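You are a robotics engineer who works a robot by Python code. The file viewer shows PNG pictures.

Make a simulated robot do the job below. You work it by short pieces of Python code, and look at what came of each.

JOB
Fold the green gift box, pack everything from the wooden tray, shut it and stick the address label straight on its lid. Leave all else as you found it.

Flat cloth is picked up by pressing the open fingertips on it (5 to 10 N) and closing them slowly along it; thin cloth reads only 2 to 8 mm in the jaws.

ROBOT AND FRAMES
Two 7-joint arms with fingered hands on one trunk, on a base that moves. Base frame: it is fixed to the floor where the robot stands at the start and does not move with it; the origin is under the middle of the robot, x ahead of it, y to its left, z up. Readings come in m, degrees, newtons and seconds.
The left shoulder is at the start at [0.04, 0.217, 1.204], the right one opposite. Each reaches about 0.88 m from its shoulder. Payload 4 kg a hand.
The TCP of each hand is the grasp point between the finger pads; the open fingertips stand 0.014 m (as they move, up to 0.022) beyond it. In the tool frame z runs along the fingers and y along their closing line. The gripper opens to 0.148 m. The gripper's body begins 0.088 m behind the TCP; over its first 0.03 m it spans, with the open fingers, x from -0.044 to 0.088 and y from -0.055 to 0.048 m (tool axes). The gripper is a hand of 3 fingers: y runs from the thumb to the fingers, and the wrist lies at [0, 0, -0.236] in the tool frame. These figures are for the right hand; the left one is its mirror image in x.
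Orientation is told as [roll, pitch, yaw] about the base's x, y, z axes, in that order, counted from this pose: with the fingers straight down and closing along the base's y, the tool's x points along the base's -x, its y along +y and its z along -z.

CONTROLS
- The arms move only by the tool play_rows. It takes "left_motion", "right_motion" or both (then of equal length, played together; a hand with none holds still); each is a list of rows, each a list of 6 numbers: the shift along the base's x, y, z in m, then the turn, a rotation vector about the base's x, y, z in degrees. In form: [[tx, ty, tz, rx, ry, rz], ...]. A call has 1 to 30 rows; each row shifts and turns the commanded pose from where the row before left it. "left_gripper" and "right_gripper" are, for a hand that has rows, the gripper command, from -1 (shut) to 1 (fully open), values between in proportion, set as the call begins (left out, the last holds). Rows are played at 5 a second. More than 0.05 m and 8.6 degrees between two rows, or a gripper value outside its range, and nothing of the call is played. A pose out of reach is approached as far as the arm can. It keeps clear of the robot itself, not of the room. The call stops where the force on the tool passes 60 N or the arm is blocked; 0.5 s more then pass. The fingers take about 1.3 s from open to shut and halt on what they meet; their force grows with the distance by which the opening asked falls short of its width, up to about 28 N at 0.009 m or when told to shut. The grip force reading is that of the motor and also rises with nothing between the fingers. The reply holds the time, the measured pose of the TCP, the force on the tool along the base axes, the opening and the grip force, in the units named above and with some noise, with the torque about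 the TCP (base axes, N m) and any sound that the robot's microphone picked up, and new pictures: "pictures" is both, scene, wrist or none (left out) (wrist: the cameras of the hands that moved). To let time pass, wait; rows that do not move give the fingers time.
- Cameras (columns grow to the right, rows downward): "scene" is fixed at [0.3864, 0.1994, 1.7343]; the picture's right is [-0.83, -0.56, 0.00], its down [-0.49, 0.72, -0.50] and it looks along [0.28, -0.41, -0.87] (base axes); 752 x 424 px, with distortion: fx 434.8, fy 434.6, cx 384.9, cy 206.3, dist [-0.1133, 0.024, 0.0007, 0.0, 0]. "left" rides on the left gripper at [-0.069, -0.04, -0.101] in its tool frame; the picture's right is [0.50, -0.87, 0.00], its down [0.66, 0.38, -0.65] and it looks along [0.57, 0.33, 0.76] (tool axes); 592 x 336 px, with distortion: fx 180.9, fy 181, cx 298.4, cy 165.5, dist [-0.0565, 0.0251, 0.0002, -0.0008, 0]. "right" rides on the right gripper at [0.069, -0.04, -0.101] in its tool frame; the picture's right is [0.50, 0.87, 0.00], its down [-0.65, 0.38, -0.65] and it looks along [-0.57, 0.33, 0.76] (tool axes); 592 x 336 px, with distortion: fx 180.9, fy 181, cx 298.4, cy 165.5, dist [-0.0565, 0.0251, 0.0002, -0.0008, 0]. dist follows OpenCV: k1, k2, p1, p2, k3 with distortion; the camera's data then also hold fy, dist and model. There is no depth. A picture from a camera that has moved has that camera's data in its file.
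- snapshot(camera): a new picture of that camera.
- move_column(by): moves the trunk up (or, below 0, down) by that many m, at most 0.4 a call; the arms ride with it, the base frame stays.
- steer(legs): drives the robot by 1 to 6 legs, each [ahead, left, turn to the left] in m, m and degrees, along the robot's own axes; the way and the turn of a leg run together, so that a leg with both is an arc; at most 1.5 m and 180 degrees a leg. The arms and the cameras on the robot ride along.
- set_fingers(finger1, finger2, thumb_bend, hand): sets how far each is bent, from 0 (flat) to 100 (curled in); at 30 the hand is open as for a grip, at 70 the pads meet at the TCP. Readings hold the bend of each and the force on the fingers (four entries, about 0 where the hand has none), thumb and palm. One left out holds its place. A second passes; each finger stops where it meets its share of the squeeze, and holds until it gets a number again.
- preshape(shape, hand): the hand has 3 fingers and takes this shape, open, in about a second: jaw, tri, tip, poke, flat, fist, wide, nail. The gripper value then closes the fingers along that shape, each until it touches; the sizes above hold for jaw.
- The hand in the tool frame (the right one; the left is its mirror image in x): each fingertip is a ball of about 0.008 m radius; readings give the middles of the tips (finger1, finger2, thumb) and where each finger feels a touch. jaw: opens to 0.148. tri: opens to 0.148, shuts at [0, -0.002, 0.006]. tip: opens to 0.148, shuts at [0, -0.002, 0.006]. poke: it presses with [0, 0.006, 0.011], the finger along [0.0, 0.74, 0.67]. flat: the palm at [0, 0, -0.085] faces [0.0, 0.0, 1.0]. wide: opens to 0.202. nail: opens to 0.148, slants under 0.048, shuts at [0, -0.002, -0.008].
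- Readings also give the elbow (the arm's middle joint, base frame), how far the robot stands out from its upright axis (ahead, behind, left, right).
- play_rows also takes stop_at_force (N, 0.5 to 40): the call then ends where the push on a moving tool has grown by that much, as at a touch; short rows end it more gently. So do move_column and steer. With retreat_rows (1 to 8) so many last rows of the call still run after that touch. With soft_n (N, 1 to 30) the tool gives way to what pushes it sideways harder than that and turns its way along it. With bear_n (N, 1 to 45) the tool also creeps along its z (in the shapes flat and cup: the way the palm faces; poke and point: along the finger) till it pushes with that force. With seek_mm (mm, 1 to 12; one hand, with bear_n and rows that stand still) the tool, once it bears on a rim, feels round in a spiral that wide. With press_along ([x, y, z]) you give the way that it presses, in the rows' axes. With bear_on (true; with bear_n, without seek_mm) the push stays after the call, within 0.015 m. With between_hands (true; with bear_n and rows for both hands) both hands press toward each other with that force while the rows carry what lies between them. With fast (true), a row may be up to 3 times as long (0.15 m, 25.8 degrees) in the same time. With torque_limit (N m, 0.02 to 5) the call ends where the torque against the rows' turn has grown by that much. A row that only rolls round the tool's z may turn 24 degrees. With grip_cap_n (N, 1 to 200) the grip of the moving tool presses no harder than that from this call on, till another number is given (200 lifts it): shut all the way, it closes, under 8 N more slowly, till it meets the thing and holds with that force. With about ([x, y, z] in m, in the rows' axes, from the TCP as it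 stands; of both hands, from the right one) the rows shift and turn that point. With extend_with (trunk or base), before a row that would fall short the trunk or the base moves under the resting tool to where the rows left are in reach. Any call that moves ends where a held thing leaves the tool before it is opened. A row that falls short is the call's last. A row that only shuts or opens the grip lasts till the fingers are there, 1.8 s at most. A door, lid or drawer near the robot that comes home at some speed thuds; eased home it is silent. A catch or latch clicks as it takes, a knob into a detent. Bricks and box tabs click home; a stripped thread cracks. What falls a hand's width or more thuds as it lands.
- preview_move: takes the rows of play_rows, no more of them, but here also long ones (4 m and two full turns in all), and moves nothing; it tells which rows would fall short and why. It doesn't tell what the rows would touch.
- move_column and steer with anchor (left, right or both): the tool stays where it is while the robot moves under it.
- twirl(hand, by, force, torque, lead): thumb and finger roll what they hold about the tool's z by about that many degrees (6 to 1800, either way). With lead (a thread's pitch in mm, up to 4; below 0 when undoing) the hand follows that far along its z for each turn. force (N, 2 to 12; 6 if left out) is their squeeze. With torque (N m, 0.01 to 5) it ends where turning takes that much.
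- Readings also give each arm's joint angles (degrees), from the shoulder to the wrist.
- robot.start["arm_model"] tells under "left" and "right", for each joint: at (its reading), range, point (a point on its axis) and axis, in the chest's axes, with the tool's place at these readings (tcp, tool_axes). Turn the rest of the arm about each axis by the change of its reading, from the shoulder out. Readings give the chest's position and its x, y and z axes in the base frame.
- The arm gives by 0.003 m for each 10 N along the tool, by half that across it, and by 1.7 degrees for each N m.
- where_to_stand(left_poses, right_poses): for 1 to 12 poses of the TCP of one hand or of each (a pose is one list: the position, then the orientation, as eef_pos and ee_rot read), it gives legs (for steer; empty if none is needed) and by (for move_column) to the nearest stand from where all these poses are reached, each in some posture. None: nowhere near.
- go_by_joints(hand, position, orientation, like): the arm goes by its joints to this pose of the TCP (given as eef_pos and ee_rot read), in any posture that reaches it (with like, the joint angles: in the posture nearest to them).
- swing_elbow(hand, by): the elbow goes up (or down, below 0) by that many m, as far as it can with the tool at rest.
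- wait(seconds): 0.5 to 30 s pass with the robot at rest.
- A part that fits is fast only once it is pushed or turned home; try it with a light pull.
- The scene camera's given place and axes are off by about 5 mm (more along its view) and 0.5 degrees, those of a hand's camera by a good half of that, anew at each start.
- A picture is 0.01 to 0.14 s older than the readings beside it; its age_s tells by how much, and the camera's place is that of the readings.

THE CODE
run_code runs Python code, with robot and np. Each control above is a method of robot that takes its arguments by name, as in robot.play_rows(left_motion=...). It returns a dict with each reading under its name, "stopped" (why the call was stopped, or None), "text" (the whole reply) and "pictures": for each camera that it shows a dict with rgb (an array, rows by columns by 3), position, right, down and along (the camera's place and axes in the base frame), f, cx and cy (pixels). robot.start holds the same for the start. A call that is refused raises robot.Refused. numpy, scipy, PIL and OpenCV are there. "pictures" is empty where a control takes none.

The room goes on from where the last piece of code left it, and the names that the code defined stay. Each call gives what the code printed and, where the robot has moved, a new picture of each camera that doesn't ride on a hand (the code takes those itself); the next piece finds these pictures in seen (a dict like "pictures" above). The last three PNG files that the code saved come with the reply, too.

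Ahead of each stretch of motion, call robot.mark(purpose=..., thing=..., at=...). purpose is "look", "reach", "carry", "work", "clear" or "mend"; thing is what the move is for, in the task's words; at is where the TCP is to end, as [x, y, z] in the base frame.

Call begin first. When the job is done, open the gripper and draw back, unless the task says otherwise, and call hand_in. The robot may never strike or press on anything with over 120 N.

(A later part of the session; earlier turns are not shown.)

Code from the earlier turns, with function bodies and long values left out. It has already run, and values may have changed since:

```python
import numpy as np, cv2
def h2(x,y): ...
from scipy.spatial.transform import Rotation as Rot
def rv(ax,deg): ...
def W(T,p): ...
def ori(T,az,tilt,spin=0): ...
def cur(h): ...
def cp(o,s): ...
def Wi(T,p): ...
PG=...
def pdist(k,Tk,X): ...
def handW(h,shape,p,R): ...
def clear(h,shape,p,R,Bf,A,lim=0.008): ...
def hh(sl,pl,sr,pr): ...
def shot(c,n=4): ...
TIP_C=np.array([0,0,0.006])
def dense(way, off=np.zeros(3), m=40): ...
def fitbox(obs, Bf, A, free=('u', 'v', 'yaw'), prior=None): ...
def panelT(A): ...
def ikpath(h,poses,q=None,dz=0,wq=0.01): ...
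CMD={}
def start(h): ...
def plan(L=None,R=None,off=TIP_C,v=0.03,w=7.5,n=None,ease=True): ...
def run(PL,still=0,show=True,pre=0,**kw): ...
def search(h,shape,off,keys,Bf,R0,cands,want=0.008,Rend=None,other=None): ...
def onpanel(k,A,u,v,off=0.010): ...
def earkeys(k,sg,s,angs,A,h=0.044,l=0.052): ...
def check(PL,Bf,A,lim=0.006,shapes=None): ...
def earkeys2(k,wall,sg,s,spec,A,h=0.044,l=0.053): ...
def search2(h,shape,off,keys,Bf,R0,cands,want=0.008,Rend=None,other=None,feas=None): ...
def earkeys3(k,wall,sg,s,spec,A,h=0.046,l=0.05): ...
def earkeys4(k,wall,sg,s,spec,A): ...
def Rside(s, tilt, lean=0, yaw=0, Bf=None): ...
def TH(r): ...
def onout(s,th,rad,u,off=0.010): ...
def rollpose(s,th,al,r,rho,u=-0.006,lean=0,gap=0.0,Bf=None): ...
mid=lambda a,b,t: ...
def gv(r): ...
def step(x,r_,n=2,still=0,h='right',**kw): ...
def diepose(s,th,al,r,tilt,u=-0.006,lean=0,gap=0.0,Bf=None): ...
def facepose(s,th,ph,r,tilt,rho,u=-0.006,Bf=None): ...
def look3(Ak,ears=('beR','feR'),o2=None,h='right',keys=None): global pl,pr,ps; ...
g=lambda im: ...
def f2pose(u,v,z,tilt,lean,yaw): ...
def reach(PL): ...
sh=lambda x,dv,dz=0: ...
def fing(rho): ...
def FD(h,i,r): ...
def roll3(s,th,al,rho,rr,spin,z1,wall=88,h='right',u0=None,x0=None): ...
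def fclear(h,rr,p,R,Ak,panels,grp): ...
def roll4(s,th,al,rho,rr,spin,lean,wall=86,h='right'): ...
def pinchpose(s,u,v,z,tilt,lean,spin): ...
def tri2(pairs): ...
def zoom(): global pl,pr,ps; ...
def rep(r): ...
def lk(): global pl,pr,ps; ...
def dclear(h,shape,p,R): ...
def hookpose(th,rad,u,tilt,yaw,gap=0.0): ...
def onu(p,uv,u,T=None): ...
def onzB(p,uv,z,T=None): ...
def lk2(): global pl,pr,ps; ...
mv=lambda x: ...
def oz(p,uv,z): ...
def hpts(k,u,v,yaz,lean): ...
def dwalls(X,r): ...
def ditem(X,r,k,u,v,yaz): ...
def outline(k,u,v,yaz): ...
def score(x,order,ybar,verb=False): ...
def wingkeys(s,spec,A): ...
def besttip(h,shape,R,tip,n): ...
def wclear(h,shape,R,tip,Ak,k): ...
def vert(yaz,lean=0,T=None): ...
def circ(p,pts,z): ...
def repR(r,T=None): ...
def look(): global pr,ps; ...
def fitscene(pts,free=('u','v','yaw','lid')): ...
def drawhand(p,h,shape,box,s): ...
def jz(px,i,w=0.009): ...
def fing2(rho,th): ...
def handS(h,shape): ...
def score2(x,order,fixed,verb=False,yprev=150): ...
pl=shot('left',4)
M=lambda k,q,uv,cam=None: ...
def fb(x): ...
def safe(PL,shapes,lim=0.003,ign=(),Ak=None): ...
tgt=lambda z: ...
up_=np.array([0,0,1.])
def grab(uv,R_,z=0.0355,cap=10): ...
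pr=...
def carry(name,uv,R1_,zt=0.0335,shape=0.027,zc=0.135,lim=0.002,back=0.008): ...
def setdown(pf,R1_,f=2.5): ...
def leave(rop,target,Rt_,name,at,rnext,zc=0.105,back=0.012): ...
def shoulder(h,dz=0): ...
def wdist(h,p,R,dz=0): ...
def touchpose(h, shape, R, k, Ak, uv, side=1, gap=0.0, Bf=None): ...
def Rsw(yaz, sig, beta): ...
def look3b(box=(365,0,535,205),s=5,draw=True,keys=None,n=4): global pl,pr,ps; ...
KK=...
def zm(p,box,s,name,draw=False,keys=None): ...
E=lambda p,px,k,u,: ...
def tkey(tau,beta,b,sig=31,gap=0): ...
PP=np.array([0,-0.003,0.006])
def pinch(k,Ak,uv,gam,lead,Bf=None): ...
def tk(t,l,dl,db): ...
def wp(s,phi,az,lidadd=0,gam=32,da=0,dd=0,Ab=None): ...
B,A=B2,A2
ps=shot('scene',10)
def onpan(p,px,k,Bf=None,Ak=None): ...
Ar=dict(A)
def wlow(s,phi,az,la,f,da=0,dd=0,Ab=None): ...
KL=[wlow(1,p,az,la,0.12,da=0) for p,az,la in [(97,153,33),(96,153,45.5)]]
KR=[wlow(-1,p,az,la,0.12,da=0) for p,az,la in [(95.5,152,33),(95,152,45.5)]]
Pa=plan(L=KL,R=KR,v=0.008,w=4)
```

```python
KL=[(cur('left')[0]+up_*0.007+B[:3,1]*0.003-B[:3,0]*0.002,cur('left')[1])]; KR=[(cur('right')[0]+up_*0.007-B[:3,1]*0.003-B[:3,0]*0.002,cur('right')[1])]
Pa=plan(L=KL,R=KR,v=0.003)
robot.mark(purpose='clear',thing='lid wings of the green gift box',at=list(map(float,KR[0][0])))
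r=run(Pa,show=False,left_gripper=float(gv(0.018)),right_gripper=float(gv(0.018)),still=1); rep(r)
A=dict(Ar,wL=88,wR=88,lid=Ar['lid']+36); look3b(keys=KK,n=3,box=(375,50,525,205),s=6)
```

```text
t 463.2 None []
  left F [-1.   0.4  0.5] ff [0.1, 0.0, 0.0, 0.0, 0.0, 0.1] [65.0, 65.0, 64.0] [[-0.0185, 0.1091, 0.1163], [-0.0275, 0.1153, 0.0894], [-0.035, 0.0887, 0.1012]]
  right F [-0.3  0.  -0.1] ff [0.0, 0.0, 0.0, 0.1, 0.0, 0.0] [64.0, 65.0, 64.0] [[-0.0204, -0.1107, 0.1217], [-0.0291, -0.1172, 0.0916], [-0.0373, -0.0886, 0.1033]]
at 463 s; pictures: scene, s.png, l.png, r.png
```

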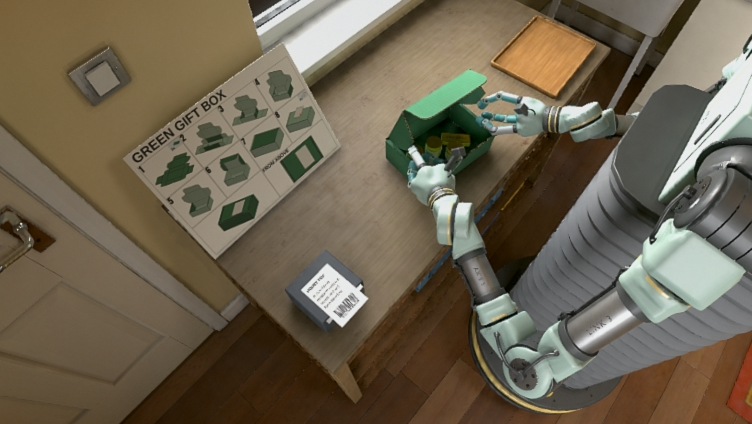

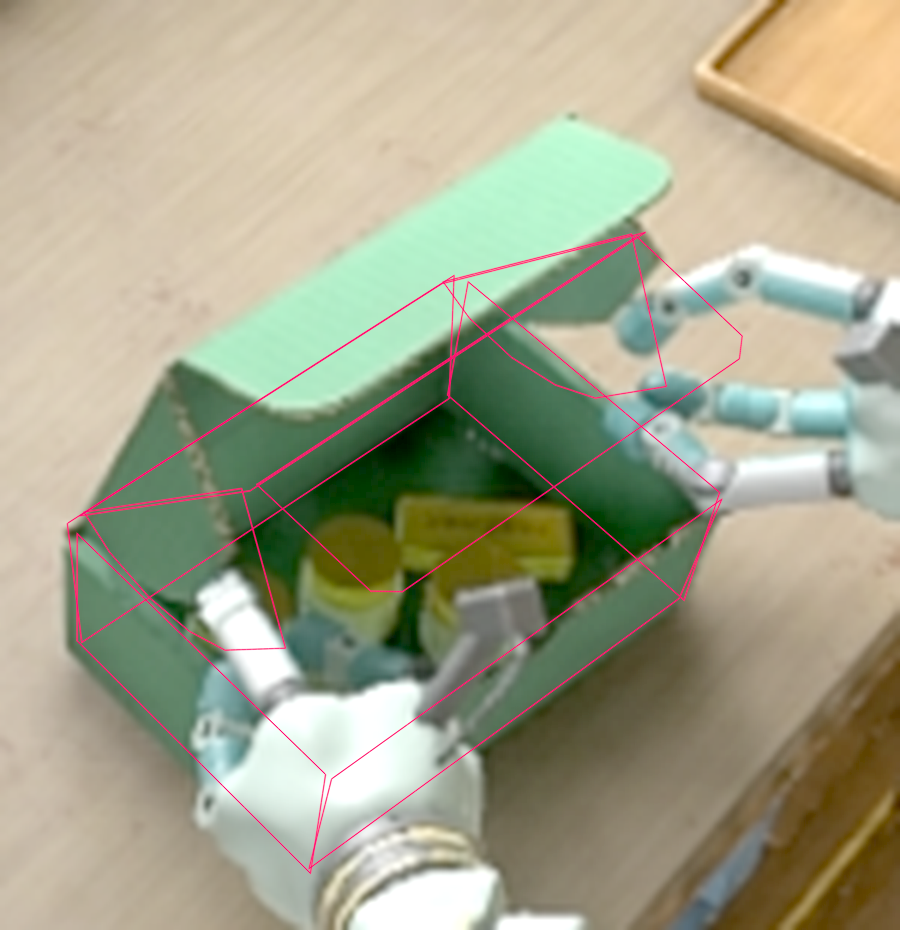

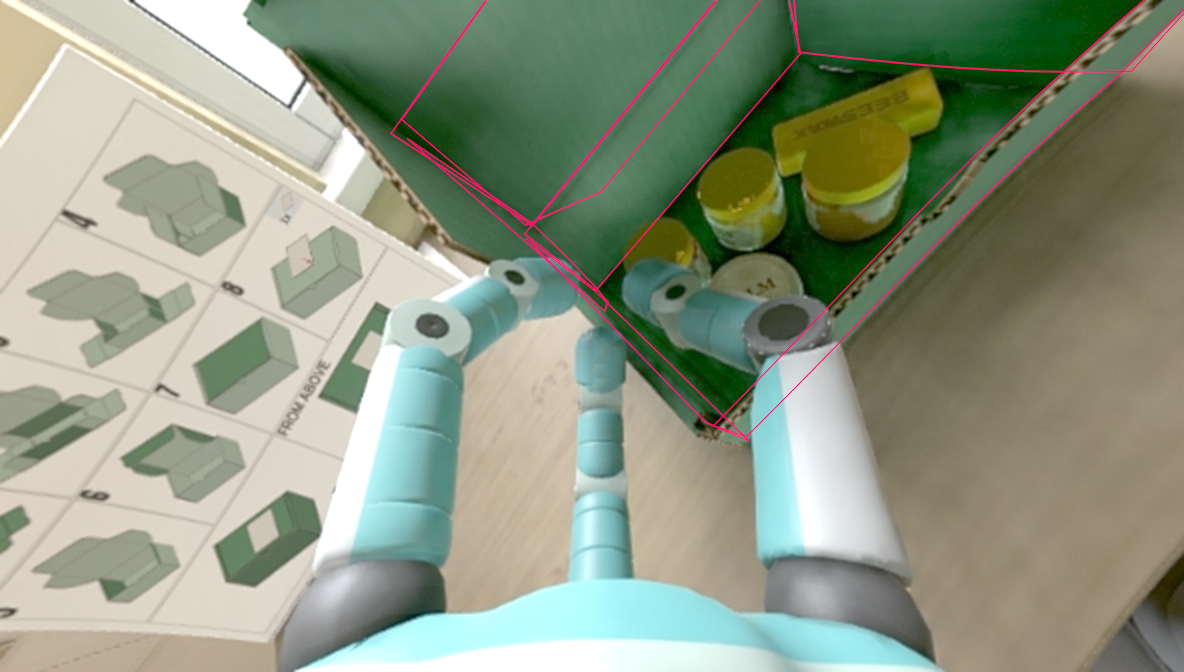

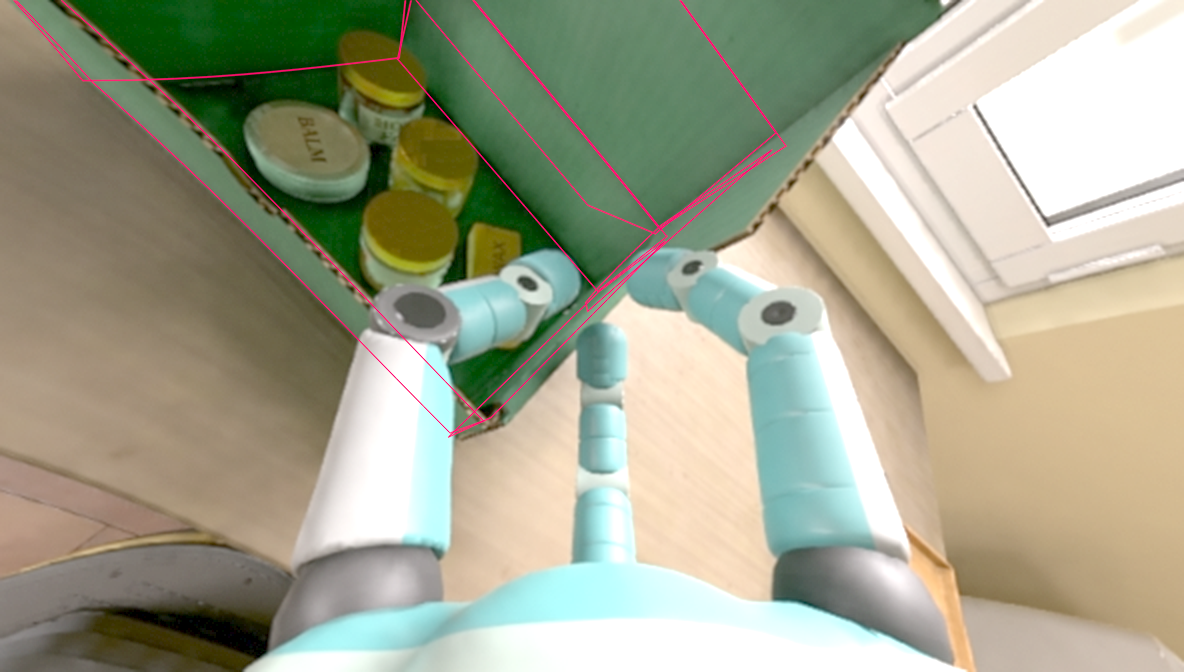

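```python
c6_=cp((375,50),6)
obs=[(pl,h2(247,17),'lid',(0.291,0.1018)),(pl,h2(440,245),'wL',(0.26,0.167)),(pl,h2(800,56),'base',(0.073,-0.1045)),(pl,h2(703,440),'oL',(-0.075,0.1848))]+[E(pl,h2(*q),'front',-0.147) for q in [(1100,52),(870,282)]]
obs+=[(pr,h2(940,8),'lid',(0.291,-0.1018)),(pr,h2(750,236),'wR',(0.26,-0.167)),(pr,h2(398,62),'base',(0.073,0.1045)),(pr,h2(507,425),'oR',(-0.075,-0.1848))]+[E(pr,h2(*q),'front',-0.147) for q in [(100,42),(340,275)]]
obs+=[(ps,c6_(68,648),'base',(0.075,0.1116)),(ps,c6_(662,260),'wR',(0.26,-0.167)),(ps,c6_(235,553),'wL',(0.26,0.167)),(ps,c6_(175,362),'lid',(0.291,0.1018)),(ps,c6_(572,116),'lid',(0.291,-0.1018)),(ps,c6_(72,527),'back',(0.147,0.1087))]+[E(ps,c6_(*q),'tuck',0.357) for q in [(380,372),(620,222)]]
B2,A2=fitbox(obs,B,dict(A,lid=25,wL=65,wR=65),free=('u','v','yaw','back','lid','tuck','front','wL','wR'))
B,A=B2,A2; look3b(keys=KK,n=3,box=(375,50,525,205),s=6)
T=panelT(A)
for k in ('wL','wR'): print(k,[W(T[k],[*q,-0.001]).round(4).tolist() for q in PG[k]])
```

```text
{'u': (0.1665, 0.0005), 'v': (0.0895, 0.0004), 'yaw': (-9.5, 0.2), 'back': (84.4, 0.9), 'lid': (24.8, 1.1), 'tuck': (53.2, 1.5), 'front': (85.9, 0.5), 'wL': (76.7, 0.7), 'wR': (76.5, 0.8)} res [-2.  -3.6 -0.1 -1.4 -2.1  2.   5.5 -4.  -1.2 -1.4  1.5  2.3  1.6  1.1
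 -0.2  0.7 -3.5  6.   1.4  0.7  1.5 -0.9  0.1 -0.9 -0.9  1.6  0.1  1.2
 -1.1 -0.6  0.7  1.2  1.  -1. ]
wL [[0.0802, 0.1018, 0.0745], [0.0613, 0.1061, 0.0732], [0.0366, 0.111, 0.0805], [0.0153, 0.1147, 0.0942], [-0.0002, 0.1168, 0.1121], [-0.016, 0.1168, 0.1575], [0.0361, 0.1018, 0.201]]
wR [[0.0802, -0.1018, 0.0745], [0.0613, -0.1061, 0.0732], [0.0366, -0.1111, 0.0805], [0.0154, -0.1149, 0.0943], [-0.0001, -0.117, 0.1122], [-0.0159, -0.117, 0.1575], [0.0361, -0.1018, 0.201]]
at 463 s; pictures: s.png, l.png, r.png
```

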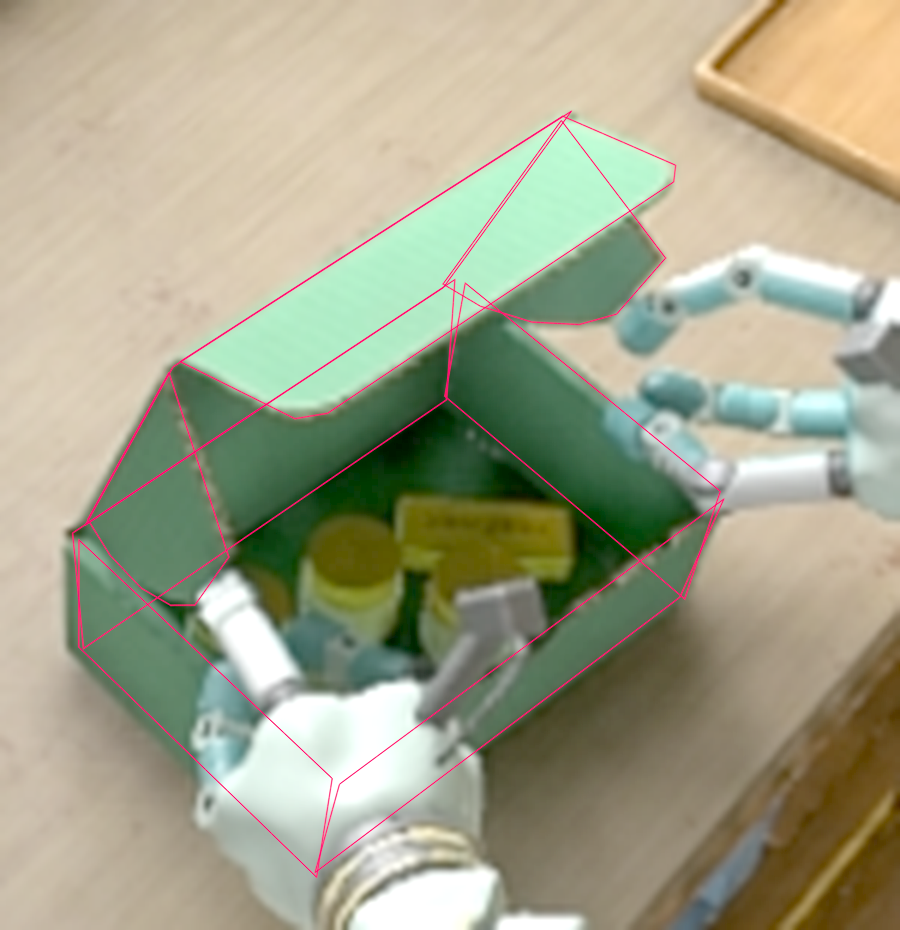

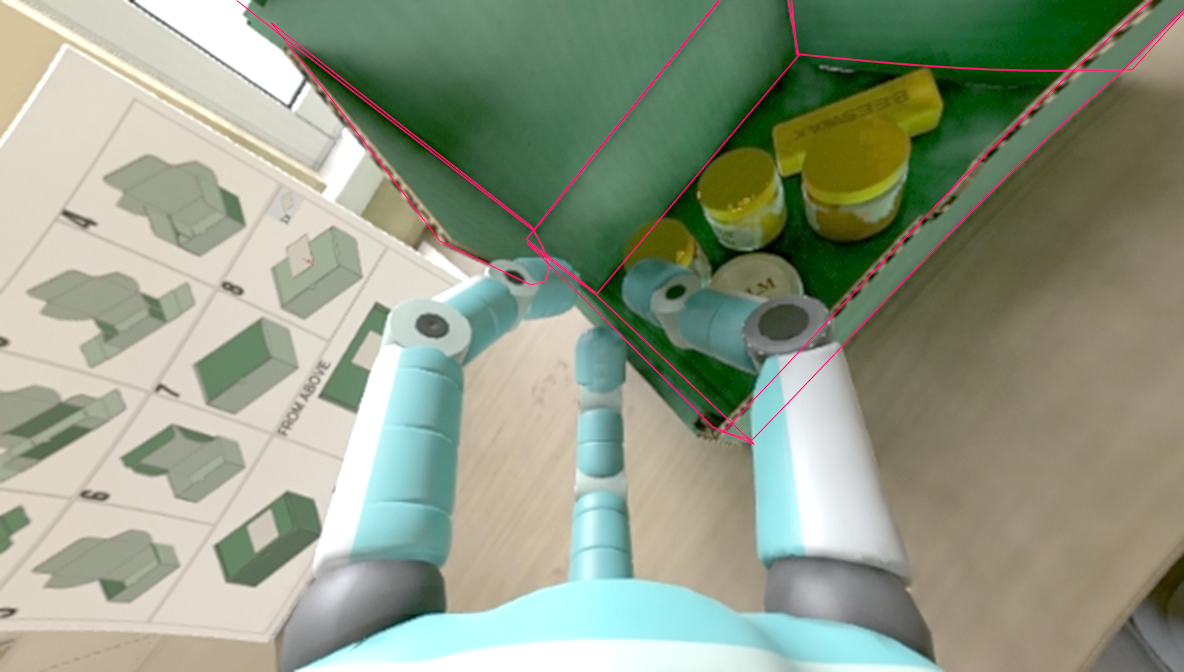

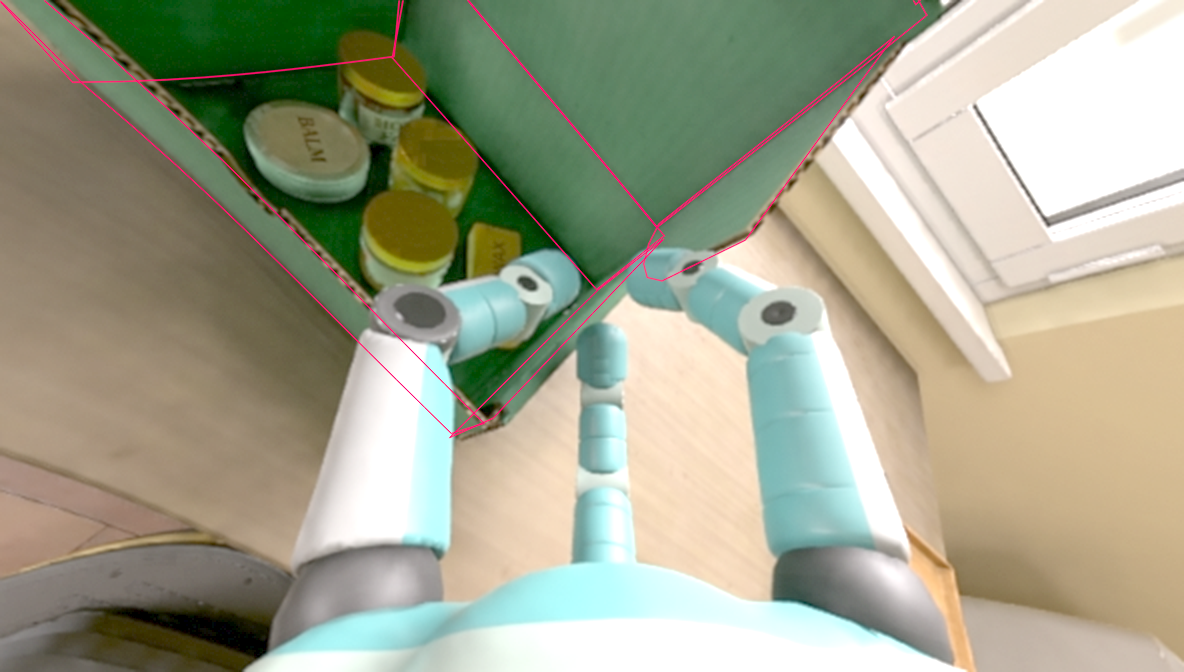

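```python
def AE(e,tau,back=None,w=None):
    b=A['back'] if back is None else back
    return dict(A,back=b,lid=180-e-b,tuck=tau,wL=w or float(np.interp(e,[45,60,71],[88,85,76.5])),wR=w or float(np.interp(e,[45,60,71],[88,85,76.5])))
def azts(R_):
    z=-(B[:3,:3].T@R_[:,2]); az=np.degrees(np.arctan2(z[1],z[0])); tl=np.degrees(np.arccos(z[2])); M_=ori(B,az,tl).T@R_; return round(az),round(tl),round(np.degrees(np.arctan2(M_[1,0],M_[0,0])))
print(azts(cur('left')[1]),azts(cur('right')[1]))
seq=[(71,53),(68,98),(50,102),(27,104),(20,97)]
ang=lambda a,b:round(np.degrees(Rot.from_matrix(a@b.T).magnitude()))
for spin in (-75,-60,-45):
    print('L spin',spin)
    for (e,t),tl,b in zip(seq,[42,48,55,62,64],[0.054,0.05,0.048,0.044,0.03]):
        R_=ori(B,160,tl,spin); P_,nm,at,s=touchpose('left',0.008,R_,'tuck',AE(e,t),(0.291+b,0.015))
        print('  ',e,t,nm,(at-[0.291,0]).round(3),Wi(B,P_[0]).round(3),ang(R_,cur('left')[1]),[c for c in clear('left',0.008,*P_,B,AE(e,t),0.008) if c[1]!='tuck' or c[2][-1] in '12'],ikpath('left',[P_])[0][:2])
for az,tl,spin in [(-100,40,20),(-100,40,50),(-100,40,80),(-85,40,35),(-85,40,65)]:
    print('R',az,tl,spin)
    for (e,t),a in zip([seq[0],seq[2],(0,90)],[0.122,0.12,0.118]):
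        R_=ori(B,az,tl,spin); P_,nm,at,s=touchpose('right',0.008,R_,'lid',AE(e,t),(0.147+a,-0.012))
        print('  ',e,t,nm,(at-[0.147,0]).round(3),Wi(B,P_[0]).round(3),ang(R_,cur('right')[1]),round(wdist('right',*P_),3),[c for c in clear('right',0.008,*P_,B,AE(e,t),0.006) if c[1]!='lid' or c[2][-1] in '12'],ikpath('right',[P_])[0][:2])
```

```text
(155, 68, -85) (-156, 68, 84)
L spin -75
   71 53 f23 [0.061 0.028] [-0.017  0.016  0.242] 27 [(7, 'tuck', 'f22')] ([36, 13, -27, 124, 77, -132, 139], 0.0)
   68 98 f2tip [0.054 0.022] [-0.026  0.017  0.194] 21 [] ([26, 18, -30, 126, 58, -107, 125], 0.0)
   50 102 f2tip [0.052 0.021] [-0.054  0.017  0.154] 15 [] ([13, 20, -29, 128, 42, -86, 113], 0.0)
   27 104 f1tip [0.036 0.016] [-0.073  0.017  0.1  ] 11 [] ([1, 22, -29, 122, 27, -58, 101], 0.0)
   20 97 f1tip [0.022 0.016] [-0.077  0.017  0.097] 10 [(6, 'front', 'f23')] ([0, 23, -29, 122, 24, -53, 100], 0.0)
L spin -60
   71 53 thtip [0.058 0.01 ] [-0.017  0.016  0.241] 34 [] ([41, 20, -36, 124, 76, -122, 127], 0.0)
   68 98 f2tip [0.052 0.022] [-0.026  0.017  0.194] 30 [] ([29, 21, -34, 126, 57, -104, 113], 0.0)
   50 102 f2tip [0.05  0.022] [-0.054  0.017  0.154] 26 [] ([13, 21, -30, 128, 42, -86, 99], 0.0)
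   27 104 f1tip [0.036 0.014] [-0.073  0.017  0.099] 24 [] ([2, 22, -29, 122, 27, -58, 86], 0.0)
   20 97 f1tip [0.022 0.014] [-0.076  0.017  0.097] 23 [] ([0, 23, -29, 122, 24, -53, 85], 0.0)
L spin -45
   71 53 thtip [0.058 0.011] [-0.016  0.016  0.243] 45 [] ([46, 26, -44, 124, 75, -115, 116], 0.0)
   68 98 f2tip [0.05  0.023] [-0.026  0.017  0.194] 42 [] ([29, 22, -35, 125, 57, -104, 99], 0.0)
   50 102 f2tip [0.048 0.023] [-0.054  0.017  0.154] 39 [] ([15, 23, -33, 128, 41, -85, 87], 0.0)
   27 104 f2tip [0.045 0.023] [-0.073  0.017  0.099] 38 [] ([2, 22, -29, 122, 27, -58, 71], 0.0)
   20 97 f2tip [0.031 0.023] [-0.077  0.017  0.097] 38 [] ([0, 23, -29, 122, 24, -53, 70], 0.0)
R -100 40 20
   71 53 th2 [ 0.141 -0.065] [ 0.068 -0.016  0.201] 110 0.532 [(0, 'lid', 'th2'), (0, 'tuck', 'th2'), (2, 'lid', 'th1'), (2, 'tuck', 'th1')] ([81, 24, -92, 81, 108, -51, 15], 0.0)
   50 102 th2 [ 0.144 -0.065] [ 0.02  -0.016  0.182] 110 0.492 [(0, 'lid', 'th2'), (0, 'tuck', 'th2'), (4, 'lid', 'th1'), (4, 'tuck', 'th1')] ([74, 27, -88, 93, 94, -54, 29], 0.0)
   0 90 thtip [ 0.122 -0.017] [-0.038 -0.016  0.09 ] 110 0.474 [] ([69, 26, -99, 97, 73, -40, 40], 0.0)
R -100 40 50
   71 53 th2 [ 0.153 -0.054] [ 0.076 -0.016  0.204] 85 0.538 [(0, 'lid', 'th2'), (0, 'tuck', 'th2'), (6, 'lid', 'th1'), (6, 'tuck', 'th1')] ([66, 21, -65, 79, 99, -73, 49], 0.0)
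   50 102 th2 [ 0.148 -0.042] [ 0.019 -0.016  0.181] 85 0.491 [(0, 'lid', 'th2'), (0, 'tuck', 'th2')] ([59, 23, -63, 93, 90, -75, 60], 0.0)
   0 90 thtip [ 0.125 -0.015] [-0.038 -0.016  0.089] 85 0.475 [] ([46, 24, -65, 97, 76, -68, 59], 0.0)
R -100 40 80
   71 53 th2 [ 0.153 -0.032] [ 0.066 -0.016  0.2  ] 65 0.53 [(0, 'lid', 'th2'), (0, 'tuck', 'th2')] ([60, 19, -56, 81, 95, -81, 82], 0.0)
   50 102 thtip [ 0.124 -0.012] [ 0.015 -0.016  0.178] 65 0.489 [(0, 'lid', 'th2'), (0, 'tuck', 'th2'), (3, 'tuck', 'th3')] ([57, 23, -62, 93, 89, -76, 90], 0.0)
   0 90 f2tip [ 0.114 -0.018] [-0.038 -0.016  0.089] 65 0.474 [] ([43, 22, -60, 97, 76, -73, 88], 0.0)
R -85 40 35
   71 53 th2 [ 0.142 -0.066] [ 0.064 -0.016  0.199] 110 0.564 [(0, 'lid', 'th2'), (0, 'tuck', 'th2'), (3, 'lid', 'th1'), (3, 'tuck', 'th1')] ([81, 21, -93, 70, 129, -59, 3], 0.0)
   50 102 th2 [ 0.143 -0.066] [ 0.016 -0.016  0.178] 110 0.525 [(0, 'lid', 'th2'), (0, 'tuck', 'th2'), (5, 'lid', 'th1'), (5, 'tuck', 'th1')] ([78, 25, -94, 83, 117, -53, 12], 0.0)
   0 90 thtip [ 0.122 -0.017] [-0.037 -0.016  0.089] 110 0.507 [] ([73, 25, -103, 88, 104, -38, 15], 0.0)
R -85 40 65
   71 53 th2 [ 0.151 -0.05 ] [ 0.066 -0.016  0.2  ] 88 0.566 [(0, 'lid', 'th2'), (0, 'tuck', 'th2'), (6, 'tuck', 'th1')] ([67, 18, -64, 69, 113, -80, 44], 0.0)
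   50 102 thtip [ 0.123 -0.015] [ 0.016 -0.016  0.178] 88 0.525 [(2, 'lid', 'th2'), (2, 'tuck', 'th2')] ([59, 20, -59, 83, 104, -82, 53], 0.0)
   0 90 f2tip [ 0.111 -0.015] [-0.037 -0.016  0.088] 88 0.508 [] ([52, 23, -70, 88, 94, -66, 50], 0.0)
at 463 s; pictures: none, as the robot has not moved
```

```python
res=[]
for az in (-100,-85,-70,-55):
  for tl in (20,28,36):
    for spin in range(50,150,15):
        R_=ori(B,az,tl,spin); Ak=AE(71,60); P_,nm,at,s=touchpose('right',0.008,R_,'lid',Ak,(0.147+0.126,-0.008))
        X,r_,N=handW('right',0.008,*P_); m=np.array([x[-1] in '12' or x in('cam','palm') for x in N]); TT=panelT(Ak)
        c=min((pdist(k,B@TT[k],X[m])-r_[m]).min() for k in ('lid','tuck'))
        res.append((ang(R_,cur('right')[1]),az,tl,spin,nm,(at-[0.147,0]).round(3).tolist(),round(c*1000),round(wdist('right',*P_),3)))
for x in sorted([x for x in res if x[6]>=3 and x[7]<0.615])[:14]: print(x)
```

```text
(54, -100, 36, 110, 'th3', [0.143, -0.011], 3, np.float64(0.527))
(57, -100, 28, 110, 'th3', [0.143, -0.009], 4, np.float64(0.539))
(61, -100, 20, 110, 'th3', [0.136, -0.005], 5, np.float64(0.556))
(62, -85, 36, 125, 'th3', [0.137, -0.008], 6, np.float64(0.558))
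(63, -85, 28, 125, 'th3', [0.137, -0.007], 6, np.float64(0.564))
(65, -85, 20, 125, 'th3', [0.137, -0.006], 7, np.float64(0.574))
(66, -85, 36, 110, 'th3', [0.136, -0.01], 4, np.float64(0.56))
(67, -100, 20, 95, 'th3', [0.143, -0.01], 4, np.float64(0.557))
(68, -85, 28, 110, 'th3', [0.136, -0.009], 5, np.float64(0.566))
(70, -70, 20, 140, 'thtip', [0.13, -0.004], 8, np.float64(0.594))
(70, -70, 28, 140, 'thtip', [0.131, -0.005], 9, np.float64(0.593))
(71, -85, 20, 110, 'th3', [0.136, -0.008], 5, np.float64(0.575))
(71, -70, 36, 140, 'thtip', [0.132, -0.005], 8, np.float64(0.594))
(73, -70, 28, 125, 'thtip', [0.13, -0.006], 7, np.float64(0.594))
at 463 s; pictures: none, as the robot has not moved
```

```python
RRl=ori(B,-85,33,118)
def rl(e,a=0.126,gap=0,back=None,R_=None):
    return touchpose('right',0.008,RRl if R_ is None else R_,'lid',AE(e,100,back),(0.147+a,-0.006),gap=gap)[0]
def lt(e,t,tl,b,gap=0,back=None):
    return touchpose('left',0.008,ori(B,160,tl,-58),'tuck',AE(e,t,back),(0.291+b,0.008),gap=gap)[0]
e0=180-A['back']-A['lid']; t0=A['tuck']
xr=rl(e0,gap=0.008); xl=lt(e0,t0,46,0.052,gap=0.008)
CMD.clear(); (pl0,Rl0),(pr0,Rr0)=cur('left'),cur('right')
KL=[(pl0-Rl0[:,2]*0.022,Rl0),(W(B,[-0.072,0.108,0.165]),mid(Rl0,xl[1],0.15)),(W(B,[-0.066,0.065,0.232]),mid(Rl0,xl[1],0.55)),(W(B,[-0.04,0.025,0.256]),mid(Rl0,xl[1],0.92)),xl]
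KR=[(pr0-Rr0[:,2]*0.022,Rr0),(W(B,[-0.066,-0.135,0.175]),mid(Rr0,RRl,0.15)),(W(B,[-0.03,-0.12,0.255]),mid(Rr0,RRl,0.45)),(W(B,[0.035,-0.065,0.262]),mid(Rr0,RRl,0.8)),(W(B,[0.068,-0.02,0.228]),RRl),xr]
Pa=plan(L=KL,R=KR,v=0.026,w=7)
ok=safe({h:Pa[h][1:] for h in Pa},{'left':0.012,'right':0.012},0.003); print(ok,len(Pa['left']),min(hh(0.008,a_,0.008,b_) for a_,b_ in zip(Pa['left'],Pa['right'])))
print([clear(h,0.016,*Pa[h][0],B,A,0.004) for h in Pa], ikpath('right',Pa['right'][::3]),ikpath('left',Pa['left'][::3]))
for e,t,tl,b in [(71,75,48,0.05),(68,98,52,0.048),(50,102,57,0.047),(27,105,62,0.045),(20,98,63,0.032)]: print(e,hh(0.008,lt(e,t,tl,b),0.008,rl(e)))
```

```text
True 16 (23, 'f1tip', 'th2')
[[], []] [([6, 20, -46, 121, -8, -67, 149], 0.0, 0, [-0.11, -0.07, 0.2]), ([10, 24, -40, 137, 22, -87, 142], 0.0, 0, [-0.11, -0.11, 0.29]), ([26, 19, -28, 138, 65, -116, 145], 0.0, 0, [-0.05, -0.13, 0.39]), ([43, 16, -27, 115, 91, -121, 139], 0.0, 0, [0.07, -0.13, 0.44]), ([56, 9, -31, 83, 100, -120, 122], 0.0, 0, [0.18, -0.09, 0.44]), ([58, 5, -35, 68, 98, -114, 110], 0.0, 0, [0.22, -0.06, 0.4])] [([4, 32, -20, 110, 56, -39, 81], 0.0, 0, [-0.03, 0.33, 0.2]), ([2, 35, -16, 121, 54, -50, 90], 0.0, 0, [-0.06, 0.33, 0.24]), ([8, 34, -15, 130, 58, -70, 100], 0.0, 0, [-0.06, 0.32, 0.3]), ([18, 28, -18, 135, 65, -97, 111], 0.0, 0, [-0.05, 0.28, 0.36]), ([31, 19, -25, 133, 74, -122, 122], 0.0, 0, [-0.03, 0.22, 0.41]), ([35, 14, -29, 125, 71, -124, 119], 0.0, 0, [0.01, 0.18, 0.41])]
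71 (24, 'f13', 'th2')
68 (28, 'f12', 'th2')
50 (32, 'f12', 'th2')
27 (27, 'f13', 'thtip')
20 (22, 'f13', 'thtip')
at 463 s; pictures: scene
```

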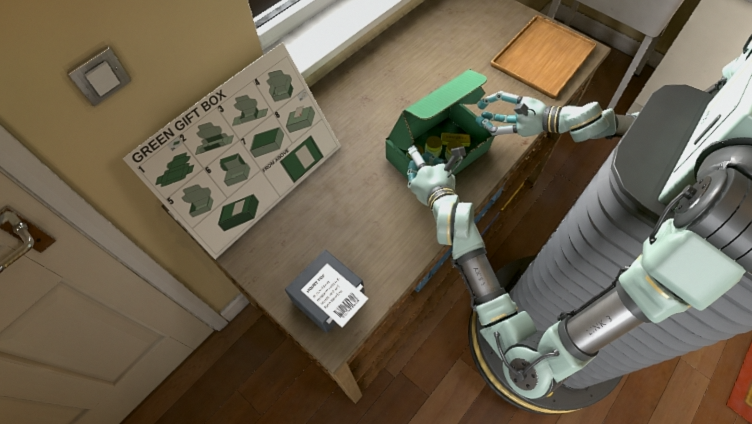

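```python
robot.mark(purpose='reach',thing='lid and tuck flap of the green gift box',at=list(map(float,xr[0])))
r=run(Pa,show=False,left_gripper=-1,right_gripper=-1,grip_cap_n=200); rep(r)
look3b(keys=KK,n=3,box=(375,30,525,205),s=6)
```

```text
t 466.9 None []
  left F [ 0.1 -1.1 -0.4] ff [0.1, 0.0, 0.1, 0.0, 0.0, 0.0] [71.0, 71.0, 70.0] [[-0.0036, 0.0061, 0.2482], [-0.0081, 0.0126, 0.2413], [-0.0109, 0.0035, 0.2412]]
  right F [-0.7  0.   0.5] ff [0.1, 0.0, 0.0, 0.0, 0.0, 0.0] [71.0, 71.0, 70.0] [[0.0666, -0.0019, 0.1989], [0.0629, -0.0094, 0.1944], [0.0568, -0.0034, 0.1993]]
at 467 s; pictures: scene, s.png, l.png, r.png
```

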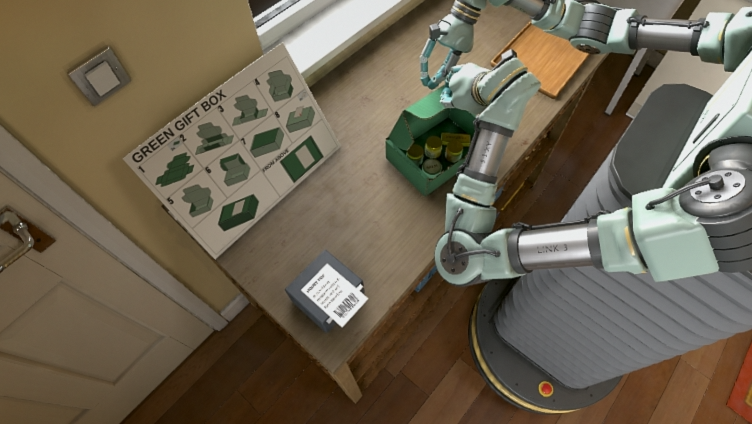

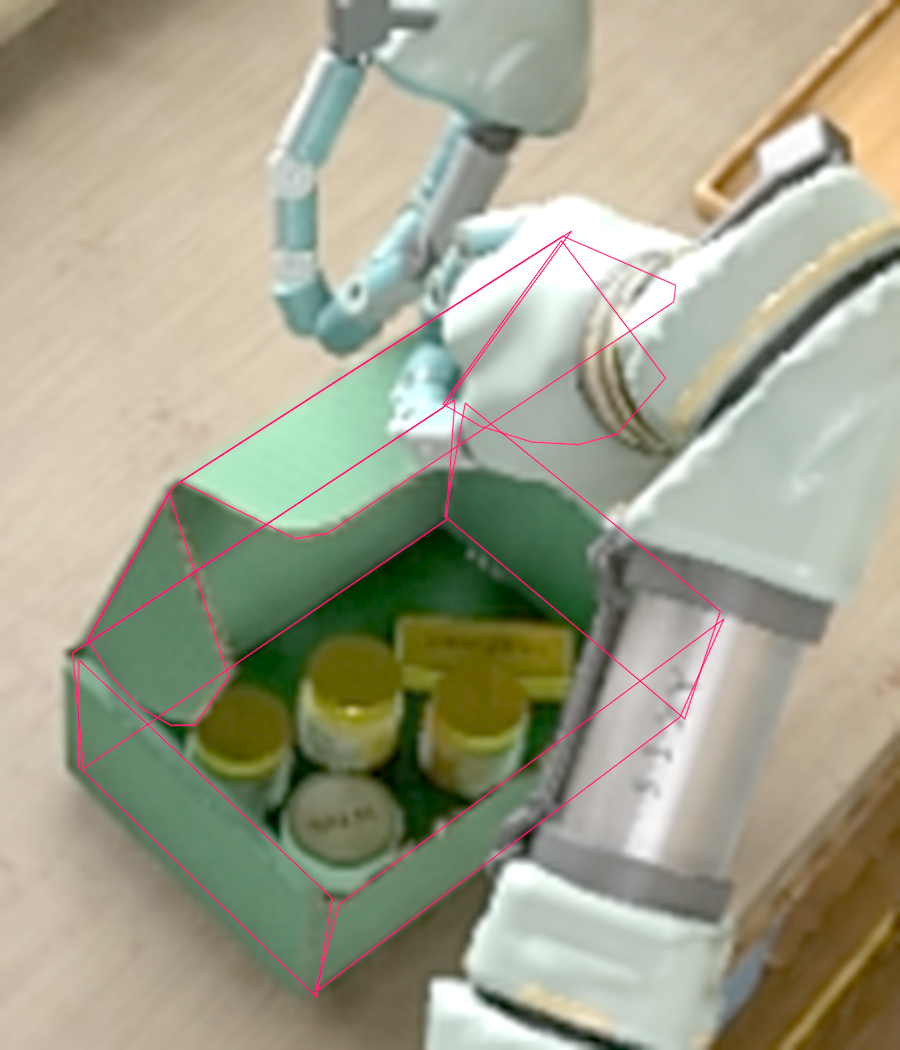

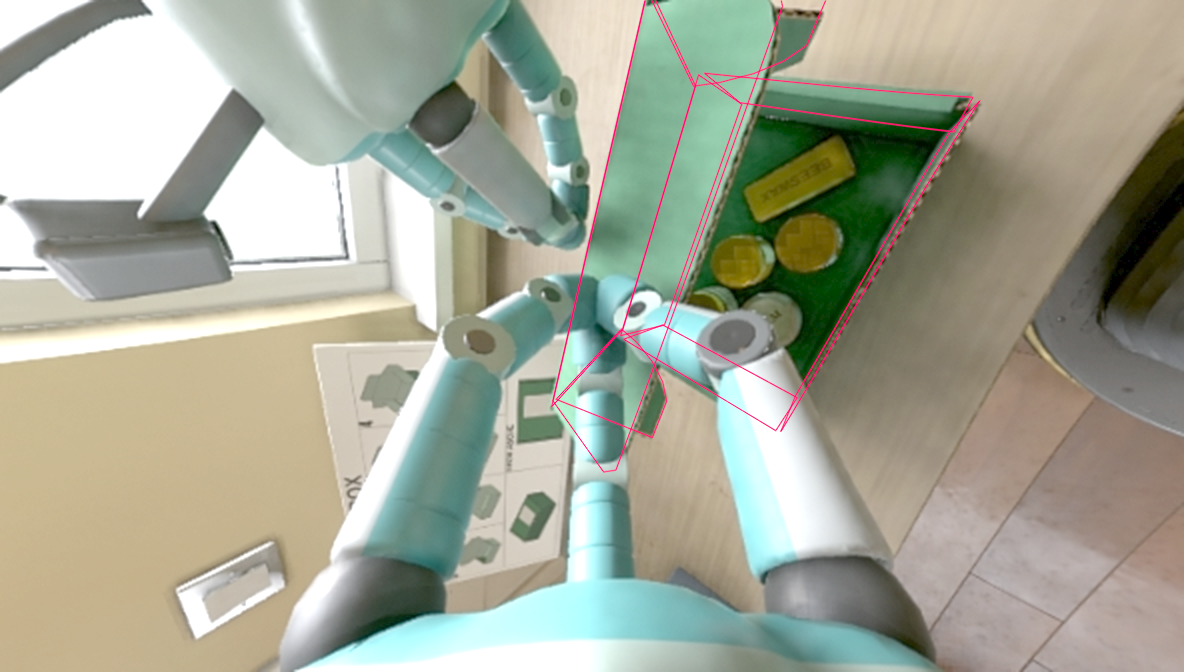

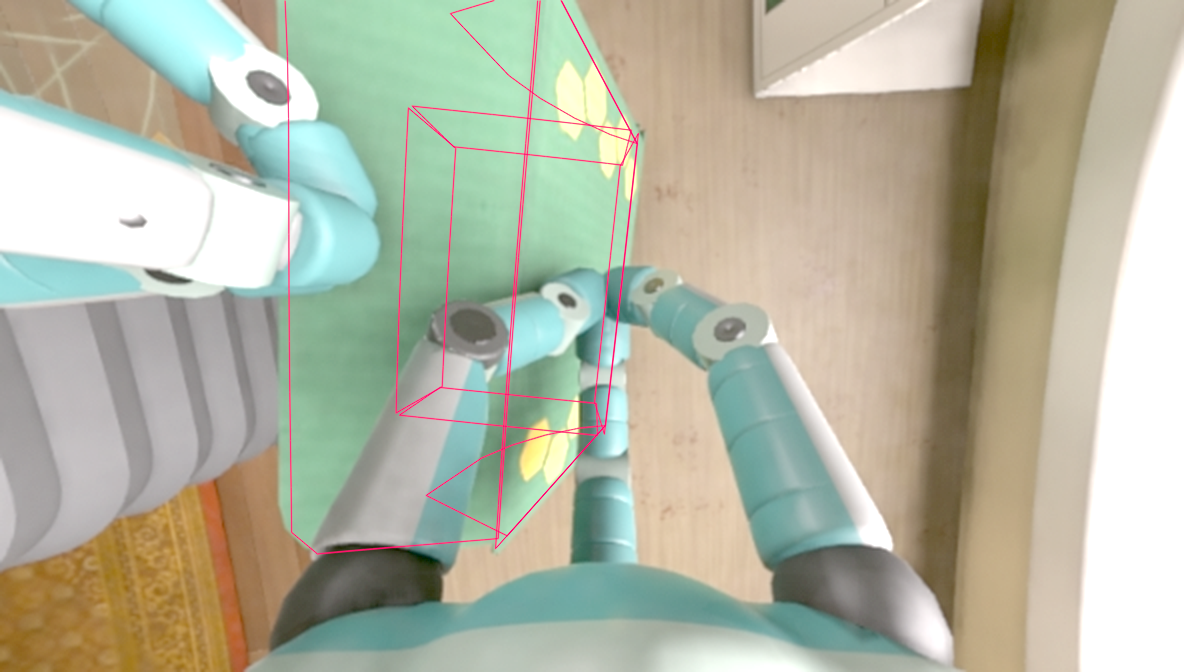

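```python
KL=[lt(e0,58,46,0.051,gap=-0.001),lt(70,78,49,0.050,gap=-0.003),lt(67,93,52,0.049,gap=-0.004),lt(60,99,55,0.048,gap=-0.004)]
KR=[rl(e0,gap=0.003),rl(70,0.126,gap=-0.001),rl(67,0.124,gap=-0.003),rl(60,0.121,gap=-0.004)]
def sync(KL,KR,ns):
    # both hands pass their keys at the same rows
    out={'left':[],'right':[]}
    for h,K in (('left',KL),('right',KR)):
        D=dense([start(h)]+K,TIP_C,m=60)
        for i,n in enumerate(ns): out[h]+=[D[i*60+int(round(60*(j+1)/n))] for j in range(n)]
    return out
CMD.clear(); Pa=sync(KL,KR,[2,3,3,3])
if reach(Pa):
    robot.mark(purpose='work',thing='lid and tuck flap of the green gift box',at=list(map(float,rl(0,0.115)[0])))
    r=run(Pa,show=False); rep(r); CMD.update({h:Pa[h][-1] for h in Pa})
    Aprev=dict(A); A=AE(60,99); look3b(keys=KK,n=2,box=(375,30,525,205),s=6)
```

```text
t 469.9 None []
  left F [-1.2 -0.   4.1] ff [0.0, 0.0, 0.1, 0.0, 0.0, 0.0] [71.0, 71.0, 70.0] [[-0.0324, 0.0061, 0.1798], [-0.0355, 0.0142, 0.1723], [-0.039, 0.0043, 0.172]]
  right F [5.1 0.2 5.4] ff [0.1, 0.1, 0.1, 0.0, 1.0, 0.0] [71.0, 71.0, 70.0] [[0.039, -0.0055, 0.1867], [0.0343, -0.0133, 0.1814], [0.03, -0.0065, 0.1865]]
at 470 s; pictures: scene, s.png, l.png, r.png
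```

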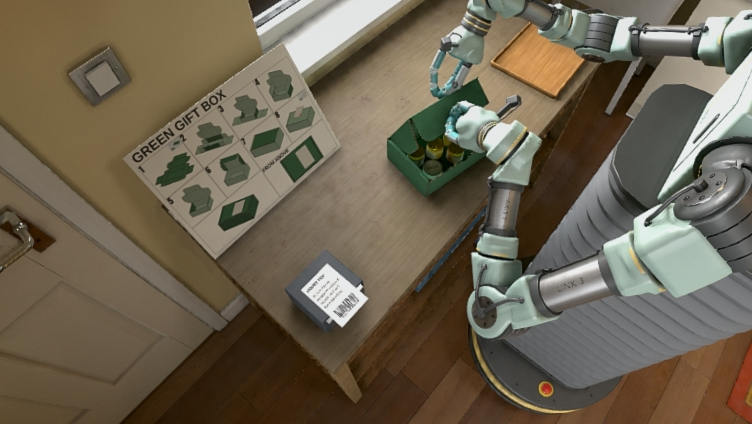

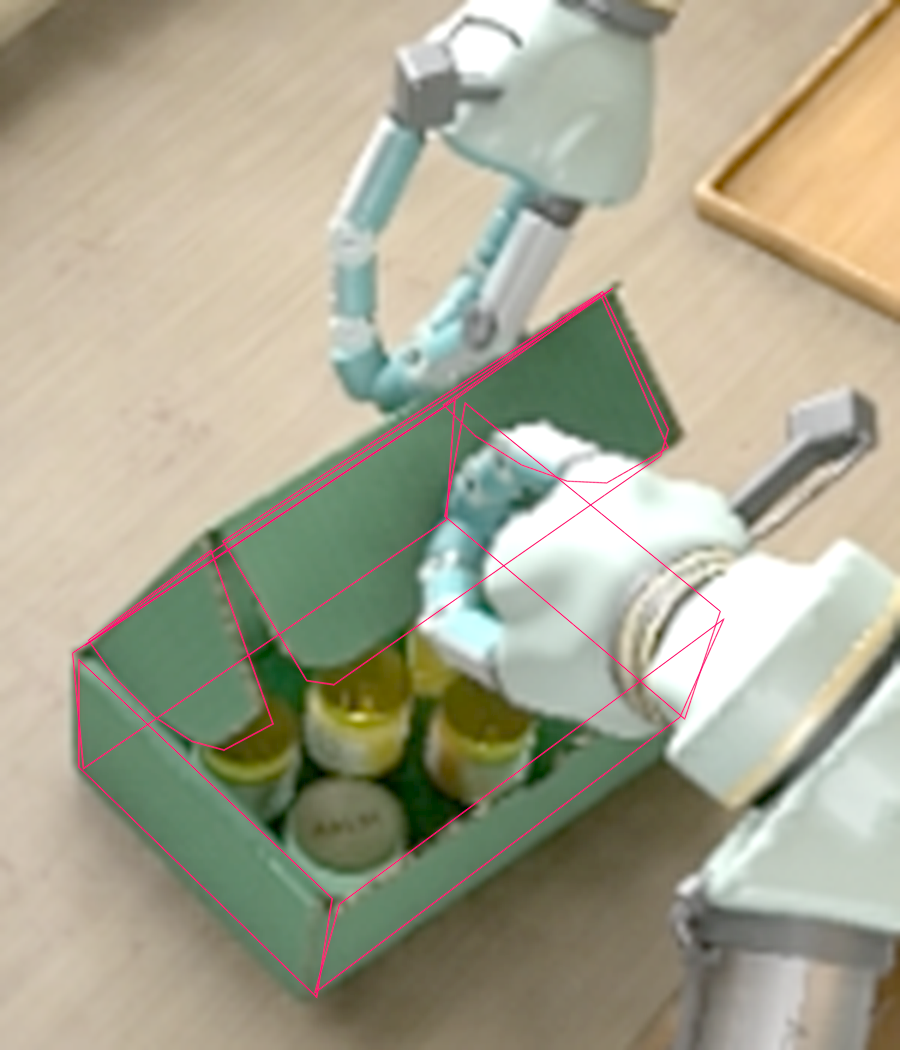

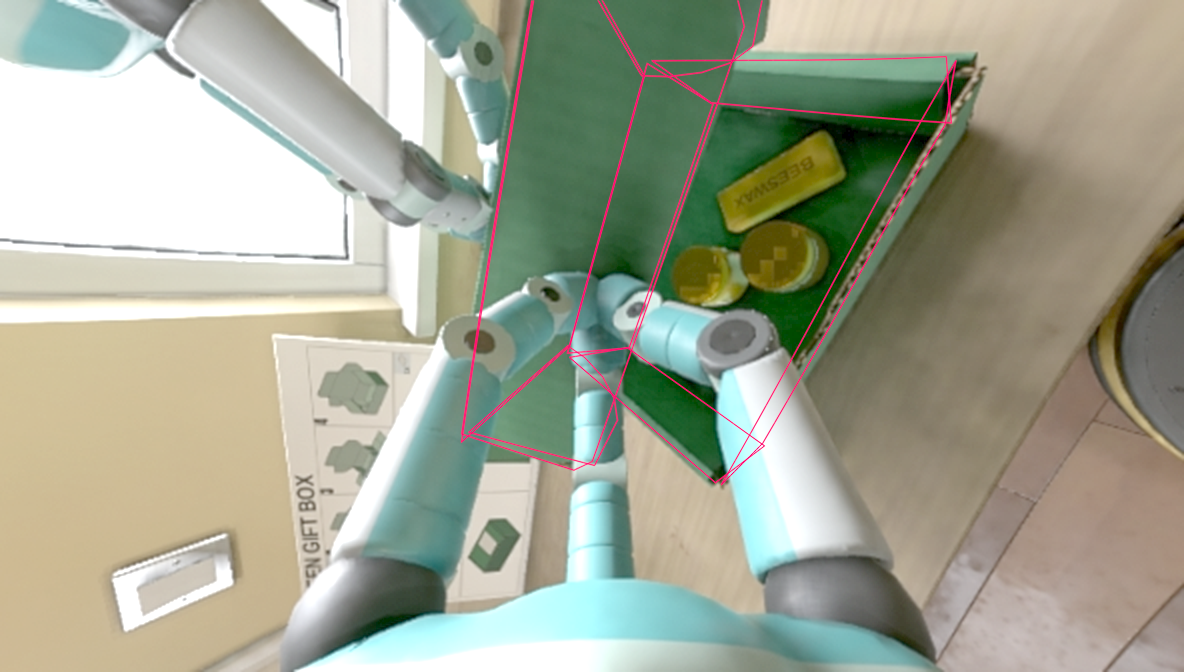

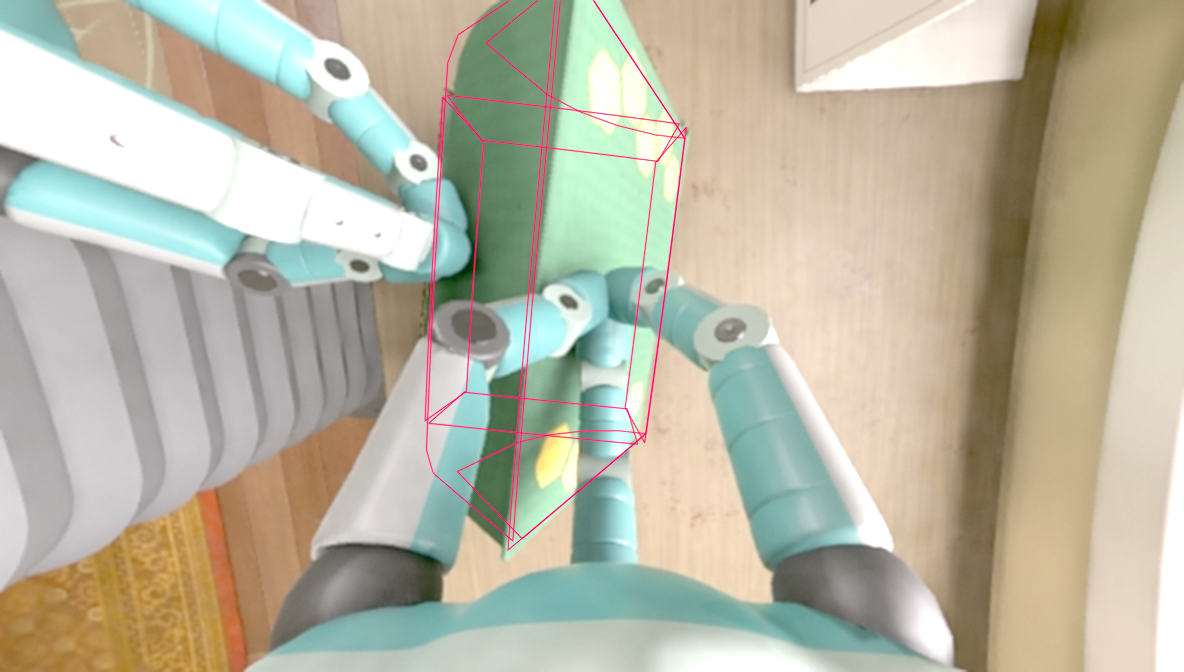

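```python
ps=shot('scene',10)
zm(ps,(380,95,450,170),13,'a.png'); zm(pl,(330,0,510,90),6.5,'b.png'); zm(ps,(440,65,510,135),12,'c.png')
```

```text
at 470 s; pictures: a.png, b.png, c.png
```

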